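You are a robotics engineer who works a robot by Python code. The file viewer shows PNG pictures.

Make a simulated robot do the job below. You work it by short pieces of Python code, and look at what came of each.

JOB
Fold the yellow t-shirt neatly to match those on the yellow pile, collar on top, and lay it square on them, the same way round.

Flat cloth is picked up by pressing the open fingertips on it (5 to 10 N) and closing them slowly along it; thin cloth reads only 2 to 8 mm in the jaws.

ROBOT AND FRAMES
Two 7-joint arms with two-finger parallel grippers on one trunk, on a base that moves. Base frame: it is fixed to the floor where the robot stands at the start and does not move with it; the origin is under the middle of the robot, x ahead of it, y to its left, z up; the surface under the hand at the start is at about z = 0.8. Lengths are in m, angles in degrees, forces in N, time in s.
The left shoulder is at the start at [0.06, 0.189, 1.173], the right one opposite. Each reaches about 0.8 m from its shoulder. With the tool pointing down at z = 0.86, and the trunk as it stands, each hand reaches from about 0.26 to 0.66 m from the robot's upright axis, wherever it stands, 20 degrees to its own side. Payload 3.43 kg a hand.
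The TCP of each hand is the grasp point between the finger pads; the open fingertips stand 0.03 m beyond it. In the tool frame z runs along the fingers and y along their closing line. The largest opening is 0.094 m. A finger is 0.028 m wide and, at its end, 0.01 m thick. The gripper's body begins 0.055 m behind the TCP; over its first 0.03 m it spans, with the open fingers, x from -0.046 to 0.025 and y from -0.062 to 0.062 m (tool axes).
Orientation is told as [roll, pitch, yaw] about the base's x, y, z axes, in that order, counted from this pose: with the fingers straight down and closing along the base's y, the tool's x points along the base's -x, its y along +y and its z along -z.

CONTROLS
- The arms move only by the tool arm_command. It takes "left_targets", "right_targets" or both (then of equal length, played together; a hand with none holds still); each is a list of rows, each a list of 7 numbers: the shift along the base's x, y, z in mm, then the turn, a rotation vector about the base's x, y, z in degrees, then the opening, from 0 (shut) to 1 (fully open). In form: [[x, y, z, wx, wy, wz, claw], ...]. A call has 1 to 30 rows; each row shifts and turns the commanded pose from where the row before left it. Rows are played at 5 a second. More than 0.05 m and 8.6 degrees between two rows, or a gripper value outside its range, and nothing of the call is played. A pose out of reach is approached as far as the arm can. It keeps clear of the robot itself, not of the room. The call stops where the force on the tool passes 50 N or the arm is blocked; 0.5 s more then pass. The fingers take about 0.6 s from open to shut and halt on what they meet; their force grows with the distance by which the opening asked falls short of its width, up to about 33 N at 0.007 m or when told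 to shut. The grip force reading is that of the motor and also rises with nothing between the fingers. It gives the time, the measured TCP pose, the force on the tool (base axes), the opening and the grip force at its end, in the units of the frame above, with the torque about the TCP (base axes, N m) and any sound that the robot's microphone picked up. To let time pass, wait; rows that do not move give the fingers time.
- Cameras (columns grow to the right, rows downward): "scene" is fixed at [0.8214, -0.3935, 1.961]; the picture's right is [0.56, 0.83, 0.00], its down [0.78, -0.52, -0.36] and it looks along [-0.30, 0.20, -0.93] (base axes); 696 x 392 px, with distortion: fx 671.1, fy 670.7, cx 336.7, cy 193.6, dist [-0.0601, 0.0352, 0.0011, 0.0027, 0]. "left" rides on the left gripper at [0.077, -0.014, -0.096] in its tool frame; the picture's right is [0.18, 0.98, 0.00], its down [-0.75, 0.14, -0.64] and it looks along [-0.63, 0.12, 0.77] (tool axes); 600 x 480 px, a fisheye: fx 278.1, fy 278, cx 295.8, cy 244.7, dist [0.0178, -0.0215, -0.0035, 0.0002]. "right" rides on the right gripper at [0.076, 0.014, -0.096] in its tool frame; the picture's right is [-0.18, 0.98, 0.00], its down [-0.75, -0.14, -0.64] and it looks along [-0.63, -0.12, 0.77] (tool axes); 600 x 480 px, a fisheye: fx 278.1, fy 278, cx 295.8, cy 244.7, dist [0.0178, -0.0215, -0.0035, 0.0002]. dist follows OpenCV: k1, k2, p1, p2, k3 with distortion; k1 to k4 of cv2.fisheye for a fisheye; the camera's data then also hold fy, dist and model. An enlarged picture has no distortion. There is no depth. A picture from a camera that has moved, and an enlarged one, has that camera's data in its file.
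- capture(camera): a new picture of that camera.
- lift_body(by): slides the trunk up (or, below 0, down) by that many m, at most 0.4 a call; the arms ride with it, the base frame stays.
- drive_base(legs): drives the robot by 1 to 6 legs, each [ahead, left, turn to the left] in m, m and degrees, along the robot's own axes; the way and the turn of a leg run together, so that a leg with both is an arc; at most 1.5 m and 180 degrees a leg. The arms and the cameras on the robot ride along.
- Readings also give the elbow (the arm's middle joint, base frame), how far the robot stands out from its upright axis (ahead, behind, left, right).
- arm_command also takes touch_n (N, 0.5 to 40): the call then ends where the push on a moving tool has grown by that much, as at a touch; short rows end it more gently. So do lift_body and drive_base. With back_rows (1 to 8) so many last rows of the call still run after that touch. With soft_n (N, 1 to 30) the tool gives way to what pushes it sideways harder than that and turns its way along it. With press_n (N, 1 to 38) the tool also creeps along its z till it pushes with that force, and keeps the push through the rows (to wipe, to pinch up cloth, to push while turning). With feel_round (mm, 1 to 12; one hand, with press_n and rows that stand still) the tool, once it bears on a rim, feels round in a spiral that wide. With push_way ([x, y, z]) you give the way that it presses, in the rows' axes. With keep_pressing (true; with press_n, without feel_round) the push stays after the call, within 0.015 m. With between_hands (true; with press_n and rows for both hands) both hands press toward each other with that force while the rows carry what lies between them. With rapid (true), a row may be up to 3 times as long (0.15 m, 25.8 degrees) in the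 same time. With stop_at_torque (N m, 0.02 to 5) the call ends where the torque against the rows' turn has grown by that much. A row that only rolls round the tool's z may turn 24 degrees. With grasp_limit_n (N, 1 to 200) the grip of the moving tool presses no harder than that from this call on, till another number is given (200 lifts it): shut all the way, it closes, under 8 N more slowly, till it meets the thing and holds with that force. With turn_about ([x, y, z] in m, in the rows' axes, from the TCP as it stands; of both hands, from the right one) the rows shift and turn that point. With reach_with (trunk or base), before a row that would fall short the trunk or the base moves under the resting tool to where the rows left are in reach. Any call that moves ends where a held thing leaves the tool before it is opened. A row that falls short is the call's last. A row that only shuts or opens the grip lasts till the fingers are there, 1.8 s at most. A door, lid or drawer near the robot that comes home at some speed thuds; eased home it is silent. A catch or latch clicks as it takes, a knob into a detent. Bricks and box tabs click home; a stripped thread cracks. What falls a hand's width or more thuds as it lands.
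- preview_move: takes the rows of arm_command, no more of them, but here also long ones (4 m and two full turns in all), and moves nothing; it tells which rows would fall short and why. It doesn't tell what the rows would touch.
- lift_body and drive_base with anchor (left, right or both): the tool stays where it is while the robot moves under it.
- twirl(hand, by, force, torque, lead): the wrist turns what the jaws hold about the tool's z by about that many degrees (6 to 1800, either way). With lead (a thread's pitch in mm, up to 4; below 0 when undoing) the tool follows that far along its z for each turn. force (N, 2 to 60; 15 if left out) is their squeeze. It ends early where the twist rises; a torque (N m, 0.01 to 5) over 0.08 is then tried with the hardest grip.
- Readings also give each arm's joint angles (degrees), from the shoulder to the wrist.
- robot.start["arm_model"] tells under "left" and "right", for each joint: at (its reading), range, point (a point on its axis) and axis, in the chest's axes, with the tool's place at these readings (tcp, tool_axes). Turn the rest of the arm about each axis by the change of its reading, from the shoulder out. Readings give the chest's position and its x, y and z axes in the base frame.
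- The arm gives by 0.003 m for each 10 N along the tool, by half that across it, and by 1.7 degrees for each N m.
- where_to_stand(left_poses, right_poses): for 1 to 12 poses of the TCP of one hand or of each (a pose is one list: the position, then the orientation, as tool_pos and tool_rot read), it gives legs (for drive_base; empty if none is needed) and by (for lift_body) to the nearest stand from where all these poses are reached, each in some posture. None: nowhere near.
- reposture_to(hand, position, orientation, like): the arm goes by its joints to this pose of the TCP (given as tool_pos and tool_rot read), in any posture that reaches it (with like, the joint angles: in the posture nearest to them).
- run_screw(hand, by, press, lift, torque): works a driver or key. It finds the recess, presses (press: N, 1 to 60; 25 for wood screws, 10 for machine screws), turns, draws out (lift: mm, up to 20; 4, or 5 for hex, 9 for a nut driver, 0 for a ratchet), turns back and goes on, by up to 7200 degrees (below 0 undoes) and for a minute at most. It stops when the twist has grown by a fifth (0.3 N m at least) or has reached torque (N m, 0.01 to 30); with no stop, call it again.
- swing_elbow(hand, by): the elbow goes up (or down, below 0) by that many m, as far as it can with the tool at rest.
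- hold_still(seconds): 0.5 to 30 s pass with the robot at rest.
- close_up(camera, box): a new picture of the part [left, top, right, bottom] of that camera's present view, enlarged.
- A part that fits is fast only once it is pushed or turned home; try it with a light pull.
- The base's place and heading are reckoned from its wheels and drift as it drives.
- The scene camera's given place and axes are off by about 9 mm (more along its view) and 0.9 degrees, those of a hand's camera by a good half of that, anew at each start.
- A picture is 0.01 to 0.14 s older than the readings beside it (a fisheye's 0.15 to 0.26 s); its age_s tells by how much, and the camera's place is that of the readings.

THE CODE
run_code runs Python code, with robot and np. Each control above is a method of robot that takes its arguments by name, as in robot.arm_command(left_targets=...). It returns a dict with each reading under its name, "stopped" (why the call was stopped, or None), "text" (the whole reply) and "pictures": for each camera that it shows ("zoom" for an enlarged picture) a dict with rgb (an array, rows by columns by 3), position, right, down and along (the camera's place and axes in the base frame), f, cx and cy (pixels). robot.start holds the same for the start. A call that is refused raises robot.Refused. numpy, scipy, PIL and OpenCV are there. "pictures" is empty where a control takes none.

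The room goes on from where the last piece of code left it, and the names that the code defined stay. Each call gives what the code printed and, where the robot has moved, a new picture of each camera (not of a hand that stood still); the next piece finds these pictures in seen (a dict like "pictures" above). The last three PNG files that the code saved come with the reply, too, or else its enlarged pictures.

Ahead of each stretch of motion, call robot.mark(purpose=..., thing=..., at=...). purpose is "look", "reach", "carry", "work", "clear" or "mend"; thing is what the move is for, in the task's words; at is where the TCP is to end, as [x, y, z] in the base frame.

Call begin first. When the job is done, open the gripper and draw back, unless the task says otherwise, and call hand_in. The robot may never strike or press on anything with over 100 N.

Request:
begin()

```text
The code runs in /workdir/runs/start0.
t: 0.0
left_tool_pos: [0.4145, -0.0309, 1.0963]
left_tool_rot: [0.0, 0.0, 0.5]
left_contact_force: [0.0, 0.0, 0.0]
left_wrist_torque: [0.0, 0.0, 0.0]
left_gripper_width: 0.094
left_grip_force: 0.0
left_joint angles: [-31.8, 22.0, 11.8, 92.3, 0.0, 53.8, 32.2]
left_elbow: [0.21, 0.096, 1.4329]
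right_tool_pos: [0.2885, -0.2993, 1.1262]
right_tool_rot: [-0.2, -0.2, 0.3]
right_contact_force: [0.0, 0.0, 0.0]
right_wrist_torque: [0.0, 0.0, 0.0]
right_gripper_width: 0.094
right_grip_force: 0.0
right_joint angles: [25.6, -7.2, 11.5, 127.5, -0.1, 47.9, -25.8]
right_elbow: [0.0839, -0.2, 1.4869]
trunk travel left (down, up): [-0.745, 0.245]
robot x, y, heading: [0.001, -0.0008, 0.1]
stands out: [0.46, 0.23, 0.28, 0.36]
chest position: [0.0012, -0.0011, 1.173]
chest axes: [[1.0, 0.0, -0.0009], [0.0, 1.0, 0.0008], [0.0009, -0.0008, 1.0]]
at 0 s; pictures: scene, right, left
```

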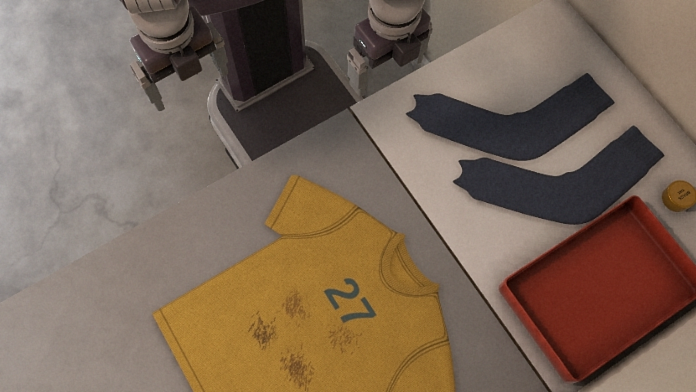

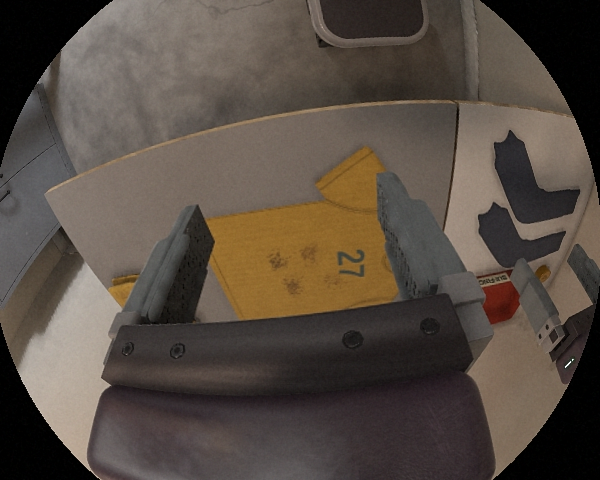

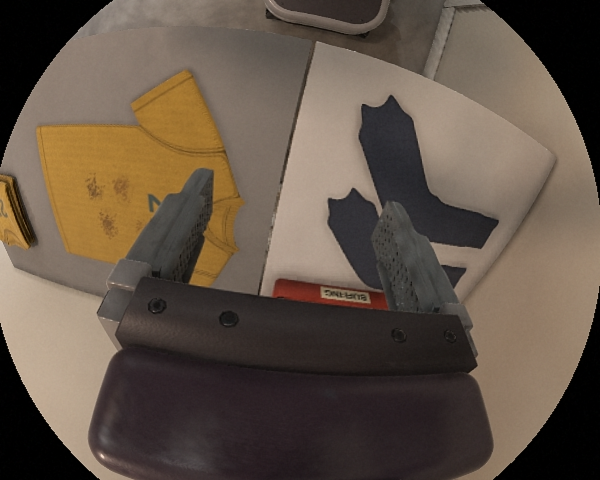

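```python
import numpy as np, cv2
from PIL import Image
print(robot.start.keys())
for k,v in robot.start['pictures'].items():
    print(k,{a:(b if a!='rgb' else b.shape) for a,b in v.items()})
print(robot.start['arm_model'])
r=robot.close_up(camera='left',box=[0,140,120,280])
r=robot.close_up(camera='right',box=[60,220,220,350])
r=robot.close_up(camera='scene',box=[130,150,480,392])
```

```text
dict_keys(['stopped', 'text', 't', 'left_tool_pos', 'left_tool_rot', 'left_contact_force', 'left_wrist_torque', 'left_gripper_width', 'left_grip_force', 'left_joint angles', 'left_elbow', 'right_tool_pos', 'right_tool_rot', 'right_contact_force', 'right_wrist_torque', 'right_gripper_width', 'right_grip_force', 'right_joint angles', 'right_elbow', 'trunk travel left (down, up)', 'robot x, y, heading', 'stands out', 'chest position', 'chest axes', 'pictures', 'arm_model'])
scene {'position': array([ 0.8214, -0.3935,  1.961 ]), 'right': array([0.5562, 0.831 , 0.    ]), 'down': array([ 0.7765, -0.5197, -0.3562]), 'along': array([-0.296 ,  0.1981, -0.9344]), 'f': 671.1, 'cx': 336.7, 'cy': 193.6, 'fy': 670.7, 'dist': array([-0.0601,  0.0352,  0.0011,  0.0027,  0.    ]), 'model': 'radial', 'age_s': 0.069, 'rgb': (392, 696, 3)}
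right {'position': array([ 0.2125, -0.2852,  1.2226]), 'right': array([ 0.1784,  0.9839, -0.0032]), 'down': array([ 0.7519, -0.1343,  0.6454]), 'along': array([ 0.6346, -0.1175, -0.7638]), 'f': 278.1, 'cx': 295.8, 'cy': 244.7, 'fy': 278.0, 'dist': array([ 0.0178, -0.0215, -0.0035,  0.0002]), 'model': 'fisheye', 'age_s': 0.169, 'rgb': (480, 600, 3)}
left {'position': array([ 0.3383, -0.0463,  1.1935]), 'right': array([-0.1932,  0.9812, -0.0019]), 'down': array([0.7513, 0.1493, 0.6429]), 'along': array([ 0.6311,  0.1227, -0.766 ]), 'f': 278.1, 'cx': 295.8, 'cy': 244.7, 'fy': 278.0, 'dist': array([ 0.0178, -0.0215, -0.0035,  0.0002]), 'model': 'fisheye', 'age_s': 0.191, 'rgb': (480, 600, 3)}
{'left': {'at': [-31.77, 21.98, 11.78, 92.31, 0.05, 53.81, 32.2], 'range': [[-129.0, 129.0], [-18.0, 155.0], [-26.0, 95.0], [2.0, 147.0], [-164.0, 164.0], [-115.0, 55.0], [-172.0, 172.0]], 'point': [[0.059, 0.1897, -0.0997], [0.0589, 0.1898, 0.0003], [0.1093, 0.1586, 0.1476], [0.2087, 0.0971, 0.2604], [0.2856, 0.0495, 0.2376], [0.4121, -0.0289, 0.1295], [0.4123, -0.029, 0.0595]], 'axis': [[-0.0009, 0.0008, 1.0], [0.5265, 0.8502, -0.0002], [0.5265, 0.8502, -0.0002], [0.5265, 0.8502, -0.0002], [-0.6878, 0.4261, 0.5877], [0.5261, 0.8504, -0.0009], [-0.0024, 0.0025, 1.0]], 'slides': [False, False, False, False, False, False, False], 'tcp': [0.4126, -0.0294, -0.0755], 'tool_axes': [[-1.0, -0.0081, -0.0023], [-0.0081, 1.0, -0.0025], [0.0024, -0.0025, -1.0]]}, 'right': {'at': [25.61, -7.2, 11.54, 127.48, -0.13, 47.9, -25.78], 'range': [[-129.0, 129.0], [-18.0, 155.0], [-26.0, 95.0], [2.0, 147.0], [-164.0, 164.0], [-115.0, 55.0], [-172.0, 172.0]], 'point': [[0.059, -0.1879, -0.0994], [0.0589, -0.1879, 0.0006], [0.0408, -0.1791, 0.1581], [0.0827, -0.1991, 0.3138], [0.1617, -0.237, 0.2821], [0.2855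, -0.2964, 0.1596], [0.2858, -0.2967, 0.0896]], 'axis': [[0.0009, -0.0008, -1.0], [0.4322, 0.9018, -0.0003], [0.4322, 0.9018, -0.0003], [0.4322, 0.9018, -0.0003], [0.6727, -0.3226, -0.6658], [0.4308, 0.9024, -0.002], [0.0048, -0.0045, -1.0]], 'slides': [False, False, False, False, False, False, False], 'tcp': [0.2864, -0.2973, -0.0454], 'tool_axes': [[-1.0, -0.0045, -0.0047], [-0.0044, 1.0, -0.0045], [0.0048, -0.0045, -1.0]]}}
at 0 s; pictures: 002_zoom.png, 003_zoom.png, 004_zoom.png
```

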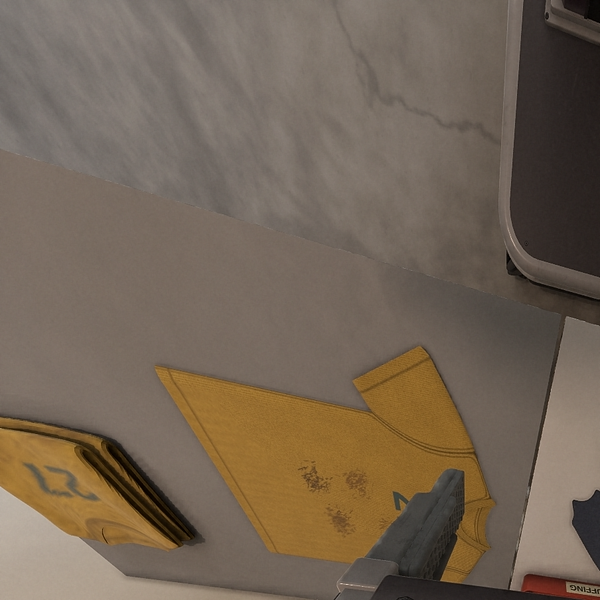

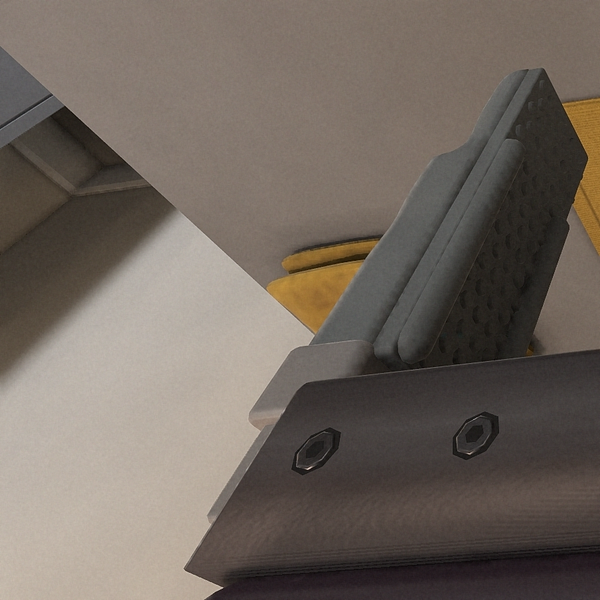

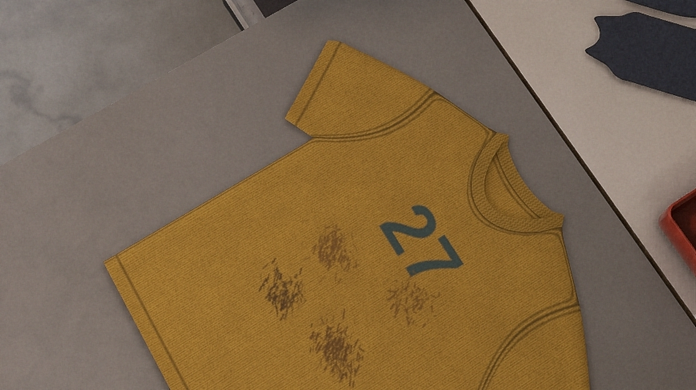

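```python
def proj(pic,P):
    P=np.asarray(P,float); d=P-pic['position']
    x=d@pic['right']; y=d@pic['down']; z=d@pic['along']
    m=pic.get('model'); f=pic['f']; fy=pic.get('fy',f)
    if m=='fisheye':
        r=np.hypot(x,y); th=np.arctan2(r,z); k=pic['dist']
        td=th*(1+k[0]*th**2+k[1]*th**4+k[2]*th**6+k[3]*th**8)
        s=td/np.maximum(r,1e-9); u=x*s; v=y*s
        bad=th>1.4
    else:
        zz=np.where(z>1e-3,z,1e-3); u=x/zz; v=y/zz; bad=z<=1e-3
        if m=='radial':
            k1,k2,p1,p2,k3=pic['dist']; r2=u*u+v*v; g=1+k1*r2+k2*r2*r2+k3*r2**3
            u,v=u*g+2*p1*u*v+p2*(r2+2*u*u), v*g+p1*(r2+2*v*v)+2*p2*u*v
    U=np.where(bad,-1e4,u*f+pic['cx']); V=np.where(bad,-1e4,v*fy+pic['cy'])
    return np.stack([U,V],-1)
def ray(pic,u,v):
    f=pic['f']; fy=pic.get('fy',f); m=pic.get('model')
    K=np.array([[f,0,pic['cx']],[0,fy,pic['cy']],[0,0,1.]])
    if m=='fisheye':
        a=(u-pic['cx'])/f; b=(v-pic['cy'])/fy; td=np.hypot(a,b); k=pic['dist']; th=td
        for _ in range(30): th=td/(1+k[0]*th**2+k[1]*th**4+k[2]*th**6+k[3]*th**8)
        s=np.sin(th)/max(td,1e-9); d=np.array([a*s,b*s,np.cos(th)])
    elif m=='radial':
        p=cv2.undistortPoints(np.array([[[u,v]]],float),K,pic['dist'])[0,0]; d=np.array([p[0],p[1],1])
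    else: d=np.array([(u-pic['cx'])/f,(v-pic['cy'])/fy,1])
    w=d[0]*pic['right']+d[1]*pic['down']+d[2]*pic['along']
    return w/np.linalg.norm(w)
def hit(pic,u,v,z=0.8):
    w=ray(pic,u,v); t=(z-pic['position'][2])/w[2]; return pic['position']+t*w
def ortho(pic,x0,x1,y0,y1,z=0.8,res=0.001,grid=0.05,name=None,gain=1.3):
    # picture: up=+x, left=+y
    xs=np.arange(x1,x0,-res); ys=np.arange(y1,y0,-res)
    X,Y=np.meshgrid(xs,ys,indexing='ij')
    uv=proj(pic,np.stack([X,Y,np.full_like(X,z)],-1)).astype(np.float32)
    im=cv2.remap(pic['rgb'],uv[...,0],uv[...,1],cv2.INTER_CUBIC)
    im=np.clip(im*gain,0,255).astype(np.uint8)
    if grid:
        ov=im.copy()
        for x in np.arange(np.ceil(x0/grid)*grid,x1,grid):
            r=int(round((x1-x)/res)); cv2.line(ov,(0,r),(im.shape[1],r),(255,255,255),1)
        for y in np.arange(np.ceil(y0/grid)*grid,y1,grid):
            c=int(round((y1-y)/res)); cv2.line(ov,(c,0),(c,im.shape[0]),(255,255,255),1)
        im=cv2.addWeighted(ov,0.25,im,0.75,0)
        for x in np.arange(np.ceil(x0/grid)*grid,x1,grid):
            r=int(round((x1-x)/res)); cv2.putText(im,'%.2f'%x,(2,r-2),0,0.4,(0,255,255),1)
        for y in np.arange(np.ceil(y0/grid)*grid,y1,grid):
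            c=int(round((y1-y)/res)); cv2.putText(im,'%.2f'%y,(c-15,12),0,0.35,(0,255,255),1)
    if name: Image.fromarray(im).save(name)
    return im
S0=robot.start['pictures']
ortho(S0['scene'],0.2,1.1,-1.2,0.1,res=0.0012,name='a.png')
zl=robot.close_up(camera='left',box=[0,140,120,280])['pictures']['zoom']
print({a:(b if a!='rgb' else b.shape) for a,b in zl.items()})
ortho(zl,0.2,1.1,-1.4,-0.1,res=0.0012,name='b.png')
ortho(S0['right'],0.2,1.1,-1.4,-0.1,res=0.0012,name='c.png')
```

```text
{'position': array([ 0.3383, -0.0463,  1.1935]), 'right': array([-0.1932,  0.9812, -0.0019]), 'down': array([0.7513, 0.1493, 0.6429]), 'along': array([ 0.6311,  0.1227, -0.766 ]), 'f': 253.2, 'cx': 542.8, 'cy': 542.8, 'age_s': 0.191, 'rgb': (600, 600, 3)}
at 0 s; pictures: a.png, b.png, c.png
```

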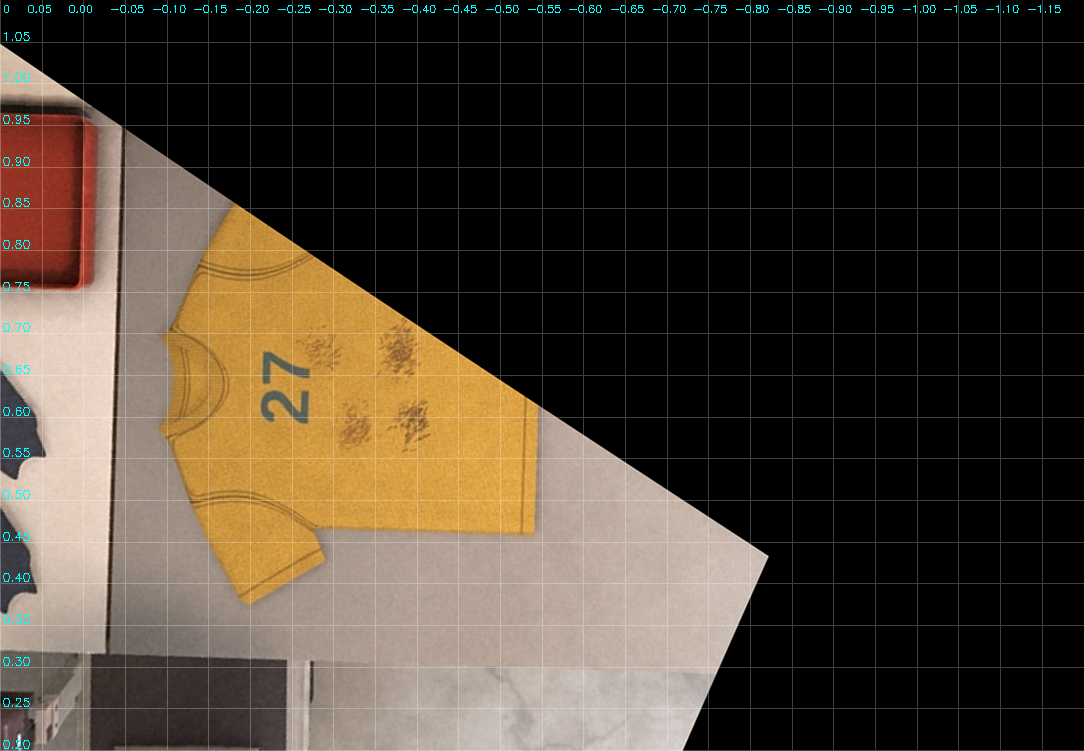

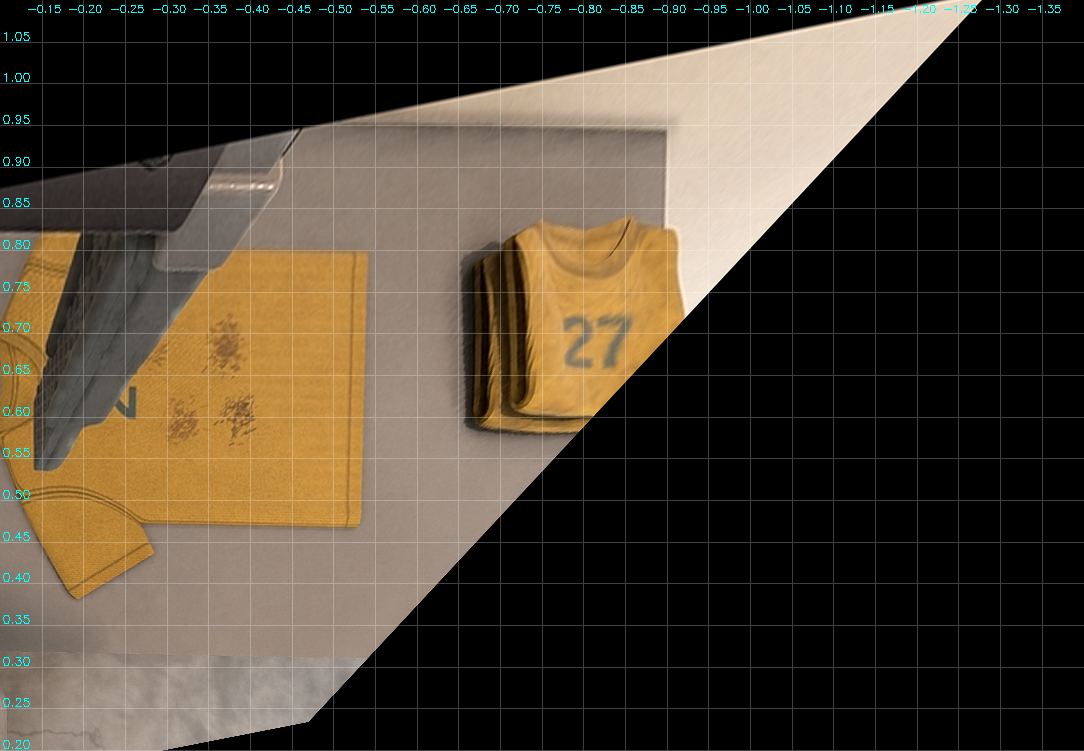

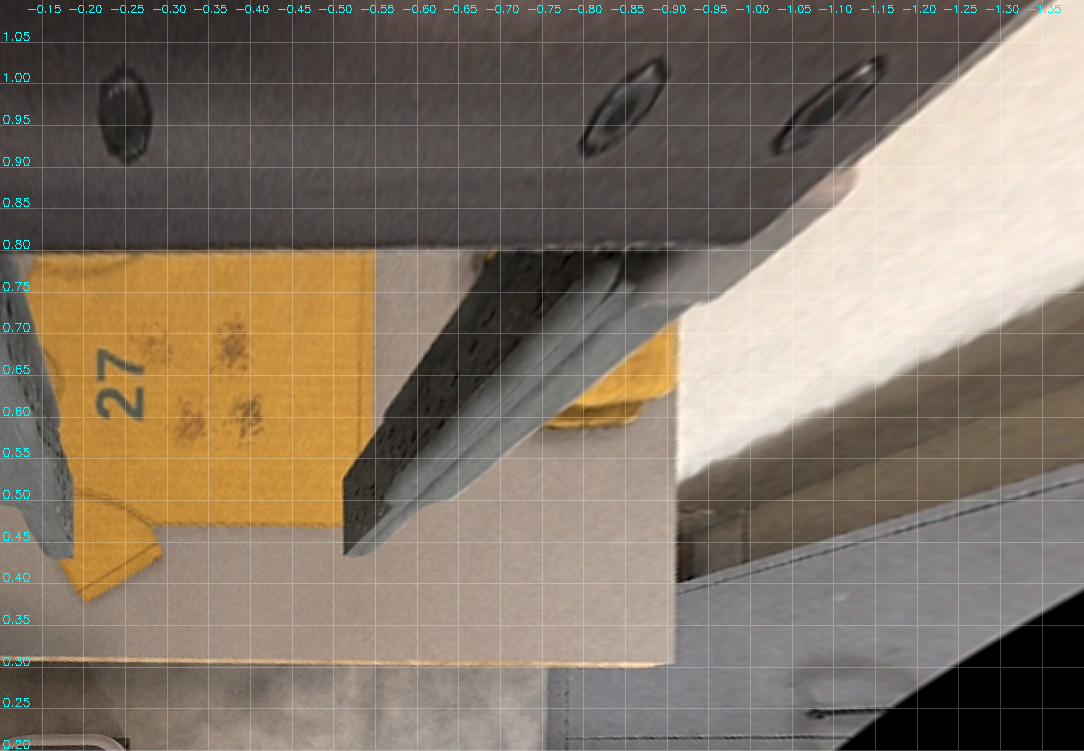

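```python
def zoom(cam,box,name=None,gain=1.5):
    z=robot.close_up(camera=cam,box=box)['pictures']['zoom']
    if name: Image.fromarray(np.clip(z['rgb']*gain,0,255).astype(np.uint8)).save(name)
    return z
z1=zoom('left',[0,170,50,255],'a.png')
z2=zoom('left',[0,200,40,250],'b.png')
z3=zoom('scene',[360,215,460,315],'c.png')
for z in (z1,z2): print(z['f'],z['cx'],z['cy'],z['rgb'].shape)
```

```text
785.5 1559.8 471.5 (600, 600, 3)
1024.8 1952.0 430.4 (600, 600, 3)
at 0 s; pictures: a.png, b.png, c.png
```

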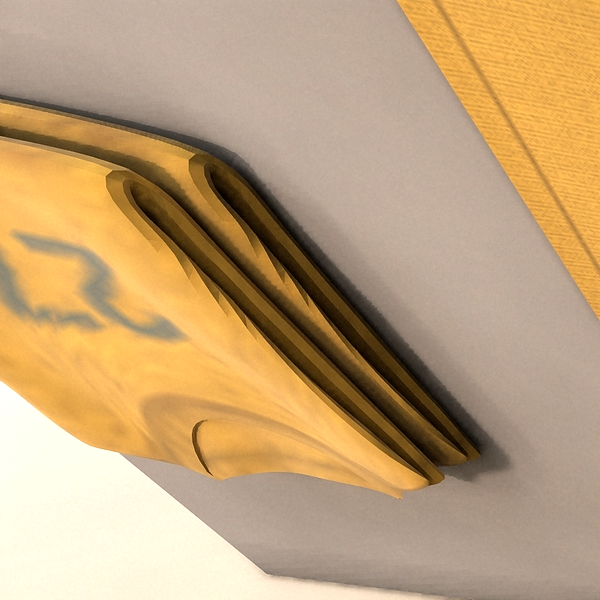

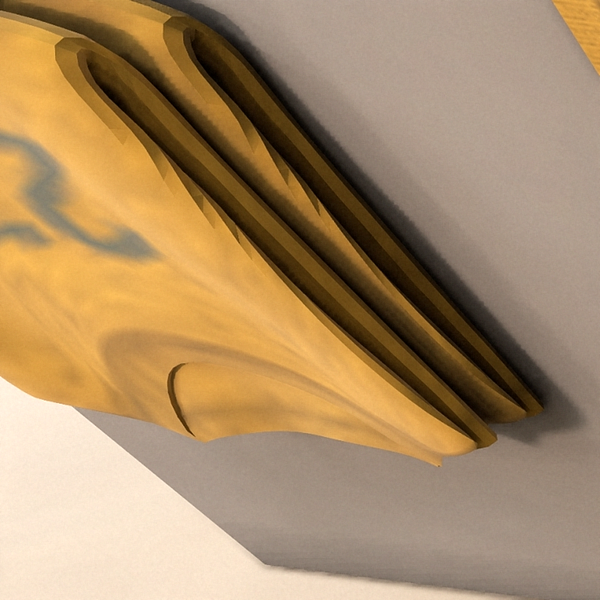

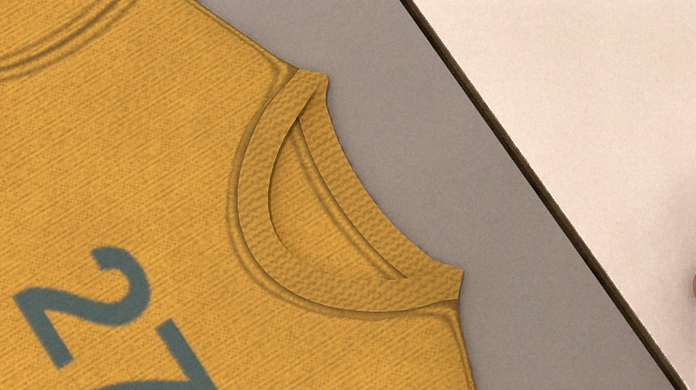

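```python
def tri(obs):
    A=np.zeros((3,3)); b=np.zeros(3)
    for pic,u,v in obs:
        w=ray(pic,u,v); M=np.eye(3)-np.outer(w,w); A+=M; b+=M@pic['position']
    P=np.linalg.solve(A,b)
    return P,[np.round(proj(pic,P)-[u,v],1) for pic,u,v in obs]
zoom('right',[200,0,520,200],'a.png')
zoom('scene',[180,0,400,180],'b.png')
zoom('left',[200,0,480,120],'c.png')
for x in (0.733,0.75):
  print(robot.where_to_stand(left_poses=[[x,-0.14,0.83,0,0,-90],[0.54,-0.14,0.83,0,0,-90],[0.6,-0.14,1.0,0,0,-90]],right_poses=[[x,-0.53,0.83,0,0,90],[0.54,-0.53,0.83,0,0,90],[0.6,-0.53,1.0,0,0,90]])['text'])
```

```text
legs: [[0.3, -0.075, 0.0]]
by: 0.0
legs: [[0.3, -0.15, 0.0]]
by: 0.0
at 0 s; pictures: scene, a.png, b.png, c.png
```

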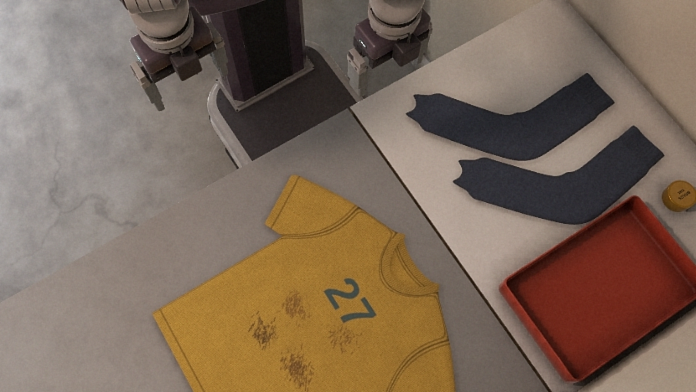

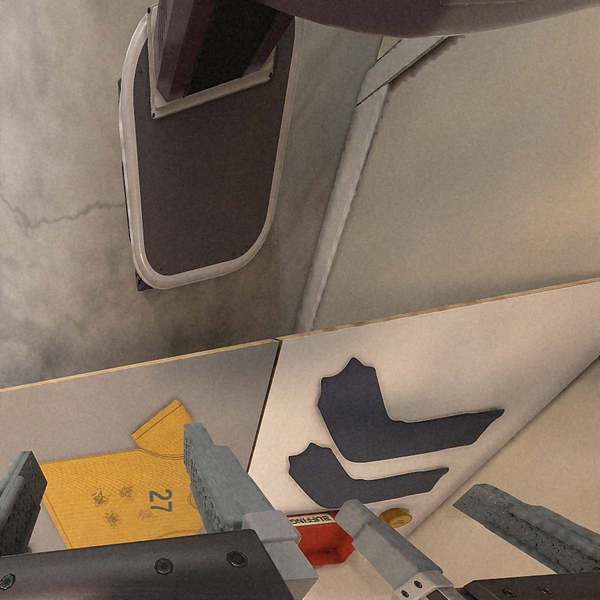

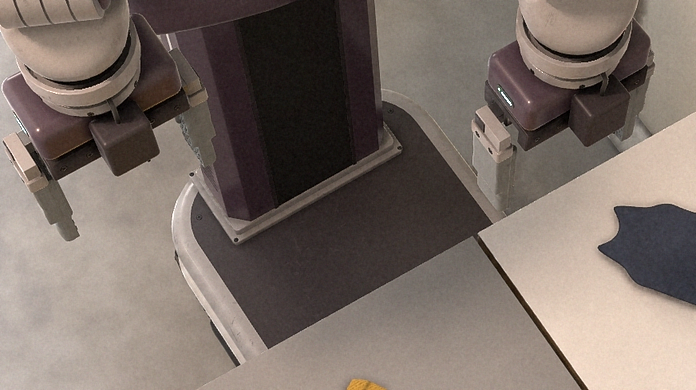

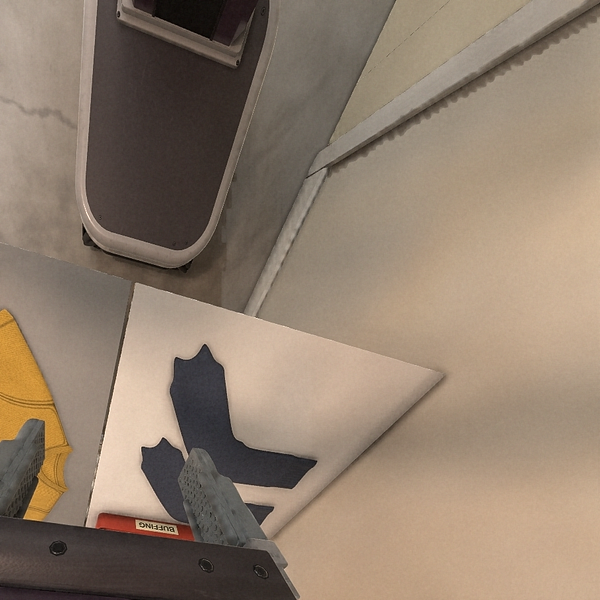

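```python
za=zoom('right',[200,0,520,200]); zb=zoom('scene',[180,0,400,180]); zc=zoom('left',[200,0,480,120])
print('wheel',tri([(za,140,289),(zc,84,244)]))
print('plate R',tri([(za,155,115),(zc,119,16),(zb,236,241)]))
print('plate L',tri([(za,271,75),(zc,237,63),(zb,400,150)]))
print('table corner',tri([(za,277,339),(zc,133,283),(zb,476,236)]))
for z in (0.2,0.25,0.3): print(z,hit(za,195,279,z),hit(zc,135,263,z))
# shirt landmarks
sc=S0['scene']
print('sleeve tip',tri([(sc,297,175),(S0['left'],188,69),(S0['right'],370,147)]))
print('sleeve low',tri([(sc,264,223),(S0['left'],130,105),(S0['right'],315,184)]))
print('hem near',tri([(sc,153,314),(S0['left'],37,126)]))
im=ortho(za,-0.3,0.5,-0.5,0.5,z=0.25,res=0.0015,name='a.png')
ortho(S0['left'],0.3,1.0,-0.6,0.0,res=0.001,name='b.png')
```

```text
wheel (array([ 0.21791404, -0.18606877, -0.00634637]), [array([-0.2,  0.8]), array([ 0.3, -0.8])])
plate R (array([-0.09748087, -0.12701712,  0.22394687]), [array([ 2.7, -1.4]), array([-0.7, -6.8]), array([0. , 5.6])])
plate L (array([-0.10687384,  0.14288004,  0.20213141]), [array([ 1.7, -0.9]), array([ 1.2, -3.5]), array([-0.6,  4.1])])
table corner (array([ 0.31693142, -0.02688519,  0.7813143 ]), [array([ 4.1, -0.3]), array([-0.3, -4.6]), array([-0.5,  6.9])])
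0.2 [ 0.22263949 -0.0180494   0.2       ] [ 0.25075479 -0.0011594   0.2       ]
0.25 [ 0.22214372 -0.03111172  0.25      ] [ 0.25516069 -0.0034312   0.25      ]
0.3 [ 0.22164795 -0.04417404  0.3       ] [ 0.25956658 -0.00570299  0.3       ]
sleeve tip (array([ 0.38181721, -0.19136101,  0.7984849 ]), [array([-1.1,  1.4]), array([-0.7,  0. ]), array([ 2.4, -0.6])])
sleeve low (array([ 0.43400495, -0.28932618,  0.80302846]), [array([1.8, 2.3]), array([-3.3, -2.4]), array([ 2.6, -0.7])])
hem near (array([ 0.4655688 , -0.53673831,  0.79522815]), [array([2.8, 1.5]), array([-1.5, -1.7])])
at 0 s; pictures: a.png, b.png
```

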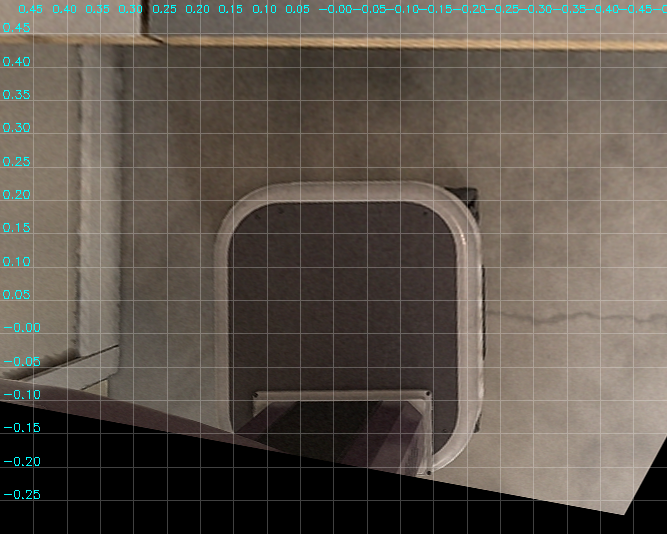

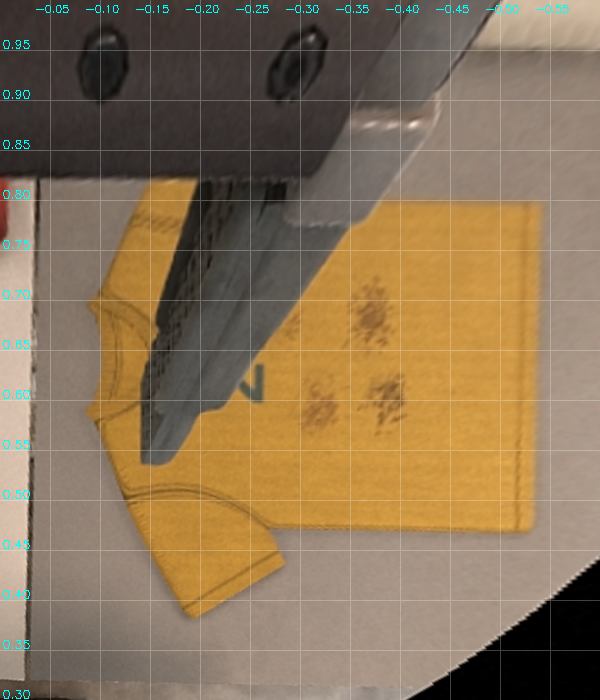

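```python
def show(r,keys=('t','left_tool_pos','left_tool_rot','left_contact_force','left_gripper_width','left_grip_force','right_tool_pos','right_tool_rot','right_contact_force','right_gripper_width','right_grip_force','robot x, y, heading','chest position','stopped')):
    for k in keys:
        if k in r: print(k,r[k])
robot.mark(purpose='reach',thing='yellow t-shirt',at=[0.543,-0.335,1.1])
r=robot.drive_base(legs=[[0.2,-0.335,0]])
print(r['text'])
```

```text
t: 2.9
left_tool_pos: [0.622, -0.3761, 1.096]
left_tool_rot: [0.0, 0.1, 0.0]
left_contact_force: [-0.2, 0.0, -0.3]
left_wrist_torque: [-0.01, -0.04, 0.0]
left_gripper_width: 0.094
left_grip_force: 0.0
left_joint angles: [-31.8, 22.1, 11.8, 92.2, 0.0, 53.9, 32.2]
left_elbow: [0.4179, -0.247, 1.4328]
right_tool_pos: [0.4935, -0.6431, 1.1255]
right_tool_rot: [-0.1, -0.1, -0.2]
right_contact_force: [0.1, -0.1, 0.2]
right_wrist_torque: [0.01, 0.0, 0.0]
right_gripper_width: 0.094
right_grip_force: 0.0
right_joint angles: [25.7, -7.1, 11.5, 127.4, -0.1, 47.9, -25.8]
right_elbow: [0.29, -0.5418, 1.4872]
trunk travel left (down, up): [-0.745, 0.245]
robot x, y, heading: [0.2085, -0.34, -0.3]
stands out: [0.47, 0.23, 0.28, 0.36]
chest position: [0.2084, -0.3429, 1.1731]
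chest axes: [[1.0, -0.0077, -0.0014], [0.0077, 1.0, 0.0016], [0.0014, -0.0016, 1.0]]
at 3 s; pictures: scene, right, left
```

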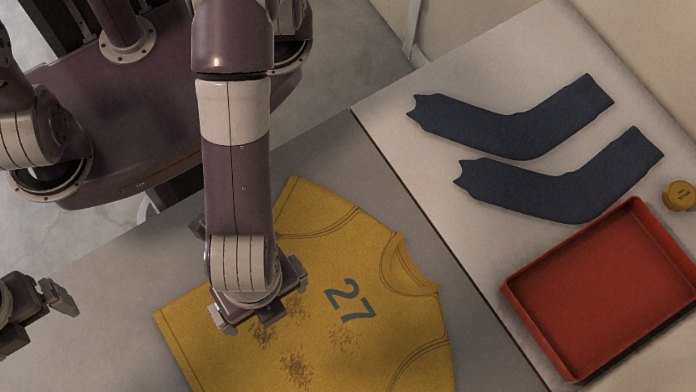

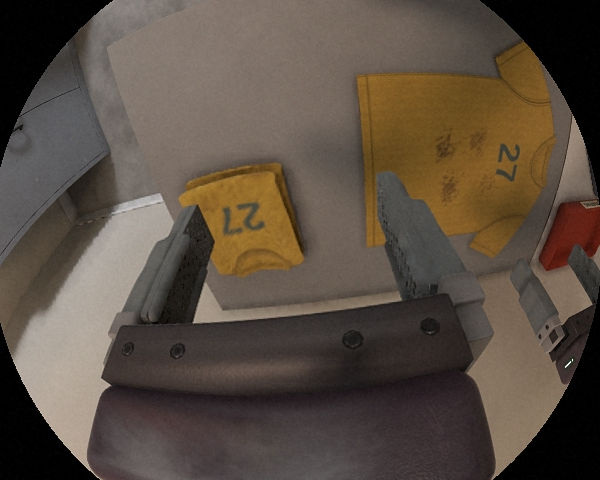

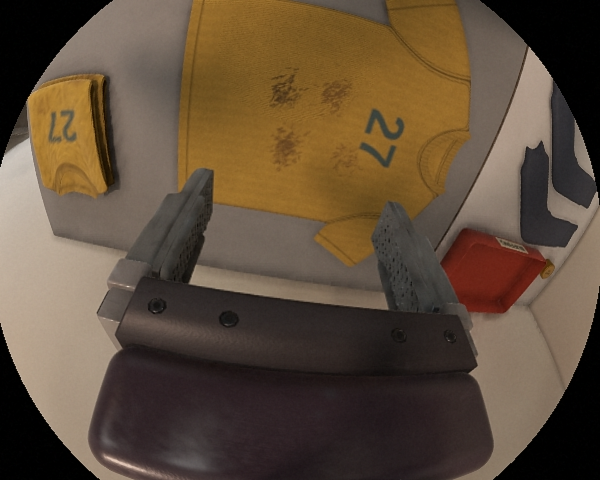

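```python
S1=dict(seen)
pR=zoom('right',[170,150,315,290],'a.png')
pL=zoom('left',[15,60,130,210],'b.png')
A=ortho(pR,0.5,0.9,-0.95,-0.6,z=0.84,res=0.0007)
B=ortho(pL,0.5,0.9,-0.95,-0.6,z=0.84,res=0.0007)
Image.fromarray(np.hstack([A,B])).save('c.png')
```

```text
at 3 s; pictures: a.png, b.png, c.png
```

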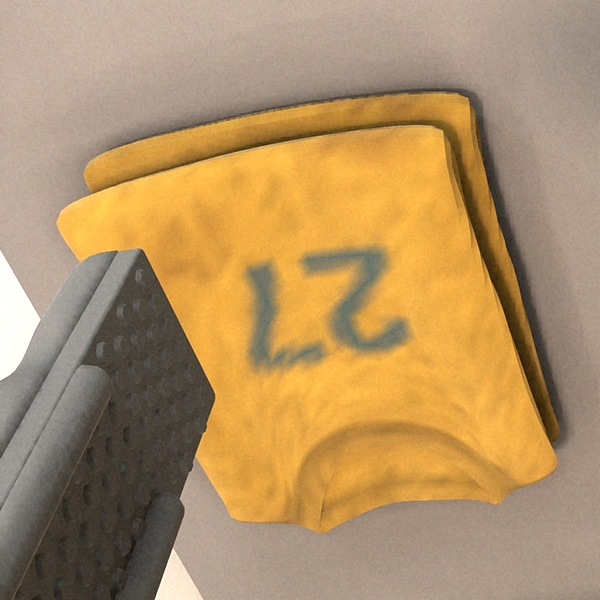

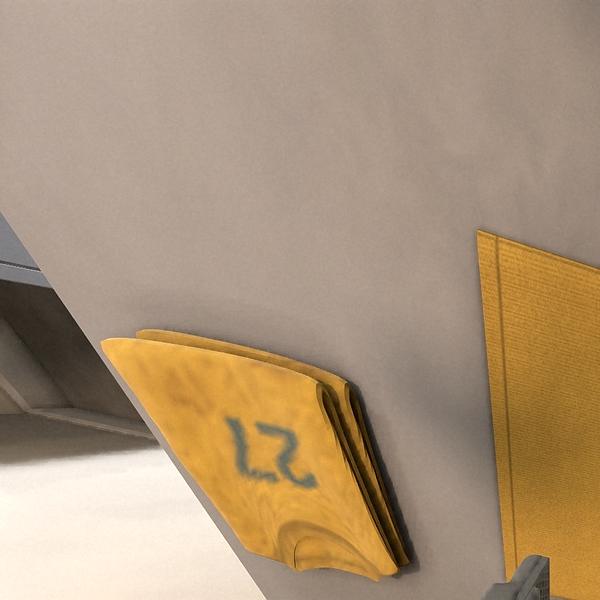

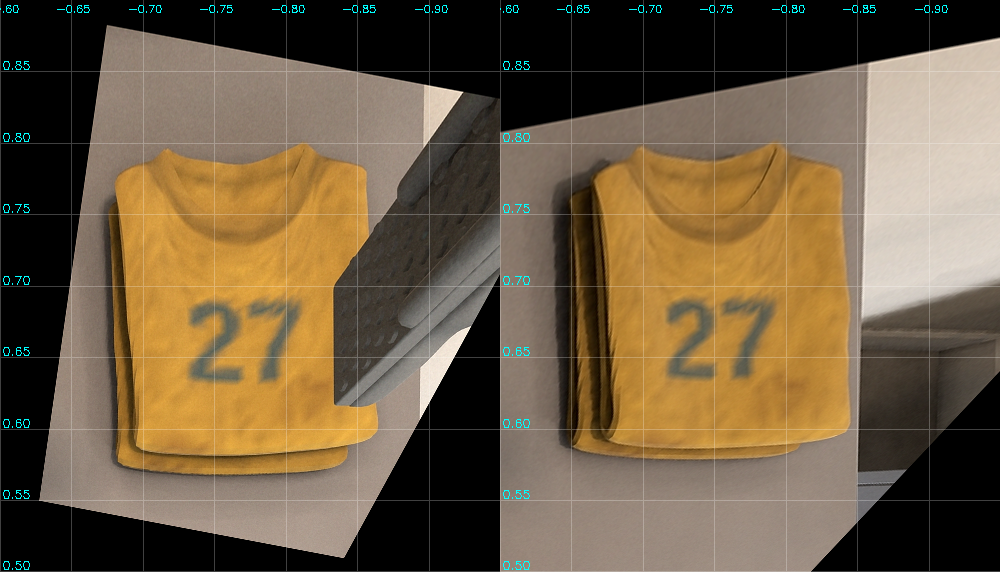

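```python
A=ortho(S1['left'],0.3,1.0,-0.95,0.0,res=0.001,name='a.png',gain=1.5)
B=ortho(S1['right'],0.3,1.0,-0.95,0.0,res=0.001,name='b.png',gain=1.5)
C=ortho(S1['scene'],0.3,1.0,-0.95,0.0,res=0.001,name='c.png',gain=1.5)
print('collar tip L',tri([(pR,497,503),(pL,377,581)]))
print('collar tip R',tri([(pR,324,532),(pL,297,572)]))
print('2 foot',tri([(pR,303,262),(pL,257,427)]))
print('7 foot',tri([(pR,260,265),(pL,234,420)]))
```

```text
collar tip L (array([ 0.81726798, -0.72065604,  0.81561544]), [array([ 0.6, -3.5]), array([-0.8,  1.2])])
collar tip R (array([ 0.82088927, -0.82138288,  0.81735887]), [array([ 0.5, -2.6]), array([-0.7,  0.9])])
2 foot (array([ 0.64818349, -0.7759642 ,  0.81564489]), [array([ 0.9, -4. ]), array([-0.9,  1.7])])
7 foot (array([ 0.64618001, -0.79593569,  0.81519772]), [array([ 0.9, -4.3]), array([-1. ,  1.8])])
at 3 s; pictures: a.png, b.png, c.png
```

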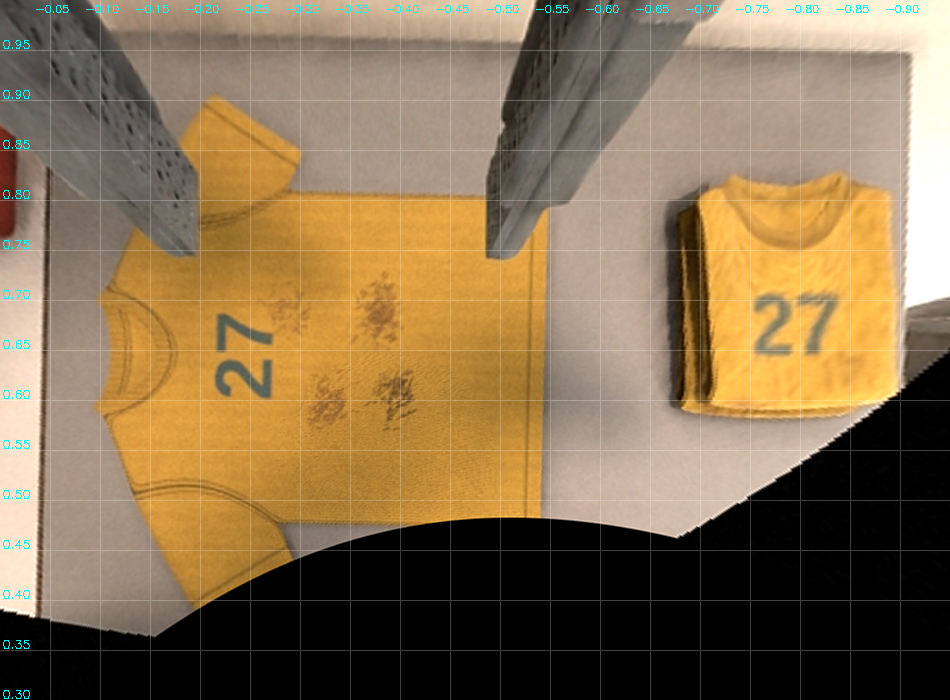

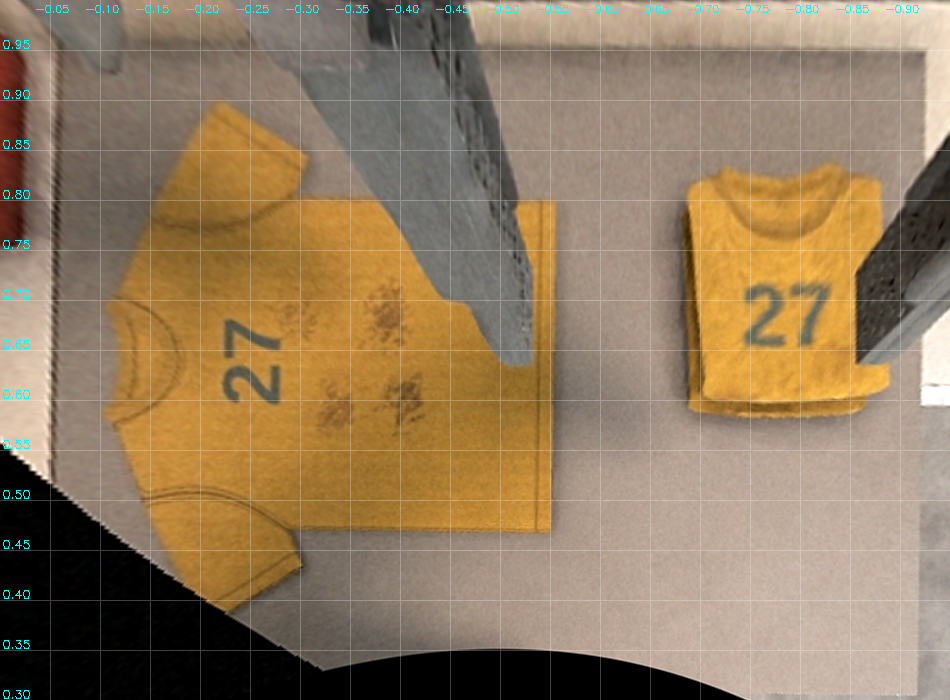

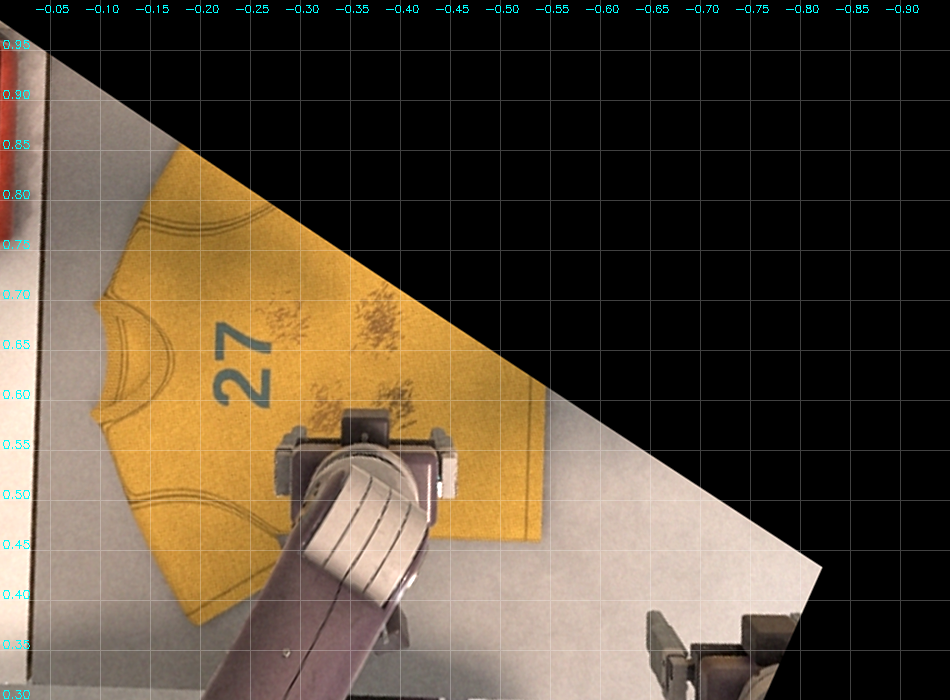

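```python
from scipy.spatial.transform import Rotation as Rot, Slerp
from scipy.interpolate import CubicSpline, PchipInterpolator
last=r
def RR(rpy): return Rot.from_euler('xyz',rpy,degrees=True)
def RV(v): return Rot.from_rotvec(np.radians(v))
OPEN={'left':1.0,'right':1.0}
def cur(h): return np.array(last[h+'_tool_pos'],float),RR(last[h+'_tool_rot'])
def path(h,wps,n,ts=None,ease=True):
    # wps: list of (pos,Rot or None,claw or None); returns rows
    p0,R0=cur(h); P=[p0]; Rs=[R0]; C=[OPEN[h]]
    for p,R,c in wps:
        P.append(np.array(p,float)); Rs.append(Rs[-1] if R is None else R); C.append(C[-1] if c is None else c)
    P=np.array(P)
    if ts is None:
        d=np.maximum(np.linalg.norm(np.diff(P,axis=0),axis=1),1e-4); ts=np.r_[0,np.cumsum(d)]/d.sum()
    else: ts=np.r_[0,ts]
    s=np.linspace(0,1,n+1)
    if ease: s=0.5*s+0.5*(3*s**2-2*s**3)
    s=np.clip(s,0,ts[-1])
    pp=PchipInterpolator(ts,P)(s); rr=Slerp(ts,Rot.concatenate(Rs))(s); cc=np.interp(s,ts,C)
    rows=[]
    for i in range(n):
        w=np.degrees((rr[i+1]*rr[i].inv()).as_rotvec())
        rows.append([*map(float,np.round((pp[i+1]-pp[i])*1000,2)),*map(float,np.round(w,3)),float(np.clip(cc[i+1],0,1))])
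    return rows
def go(L=None,R=None,preview=False,**kw):
    global last
    a={}
    if L is not None: a['left_targets']=L
    if R is not None: a['right_targets']=R
    if preview:
        print(robot.preview_move(**a)['text']); return
    last=robot.arm_command(**a,**kw)
    if L is not None: OPEN['left']=L[-1][6]
    if R is not None: OPEN['right']=R[-1][6]
    return last
def st():
    for h in ('left','right'):
        print(h,last[h+'_tool_pos'],last[h+'_tool_rot'],'F',last[h+'_contact_force'],'w',last[h+'_gripper_width'],'g',last[h+'_grip_force'],'q',last[h+'_joint angles'])
    print('t',last['t'],'stopped',last['stopped'],'chest',last['chest position'])
RL=RR([0,0,-91.6]); RRt=RR([0,0,88.4])
op=0.052/0.094
L=path('left',[([0.575,-0.18,0.96],RR([0,0,-70]),0.65),([0.559,-0.14,0.865],RL,op)],15,ts=[0.68,1])
R=path('right',[([0.535,-0.55,0.96],RR([0,0,68]),0.65),([0.548,-0.528,0.865],RRt,op)],15,ts=[0.68,1])
print(np.abs(np.array(L)).max(0),np.abs(np.array(R)).max(0))
go(L,R,preview=True)
```

```text
[5.5000000e+00 2.3970000e+01 2.0340000e+01 7.0000000e-03 1.1000000e-02
 8.5710000e+00 9.7956427e-01] [4.8700000e+00 1.1200000e+01 2.1820000e+01 4.0000000e-03 1.8000000e-02
 8.3500000e+00 9.7956427e-01]
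every row is in reach
at 3 s; pictures: scene
```

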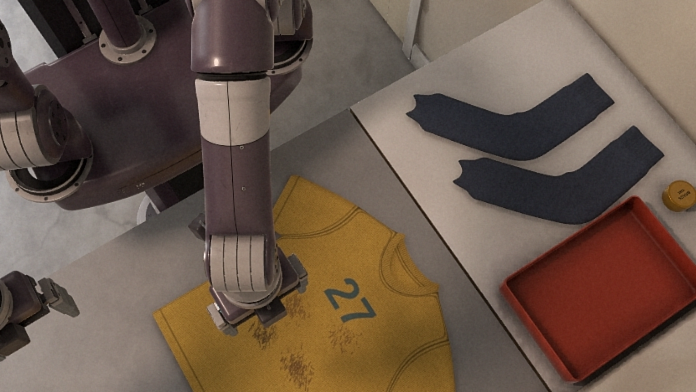

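```python
robot.mark(purpose='reach',thing='yellow t-shirt, near side at shoulder and hem',at=[0.559,-0.14,0.83])
go(L,R); st()
def cap(c): return robot.capture(camera=c)['pictures'][c]
cl=cap('left'); cr=cap('right')
A=ortho(cl,0.42,0.78,-0.3,-0.05,res=0.0005,grid=0.02,gain=1.6)
B=ortho(cr,0.42,0.78,-0.62,-0.37,res=0.0005,grid=0.02,gain=1.6)
Image.fromarray(np.hstack([A,B])).save('a.png')
```

```text
left [0.5568, -0.1382, 0.8663] [-0.3, -0.1, -91.6] F [-0.2, 0.3, -0.3] w 0.0531 g 0.0 q [3.3, 29.5, 37.8, 109.4, 0.4, 3.5, -94.9]
right [0.5467, -0.5263, 0.8661] [0.2, 0.0, 88.3] F [0.0, 0.1, 0.1] w 0.0528 g 0.1 q [-1.2, 32.9, 31.9, 115.0, -5.4, 0.4, -82.1]
t 7.3 stopped None chest [0.209, -0.3408, 1.1725]
at 7 s; pictures: scene, right, left, a.png
```

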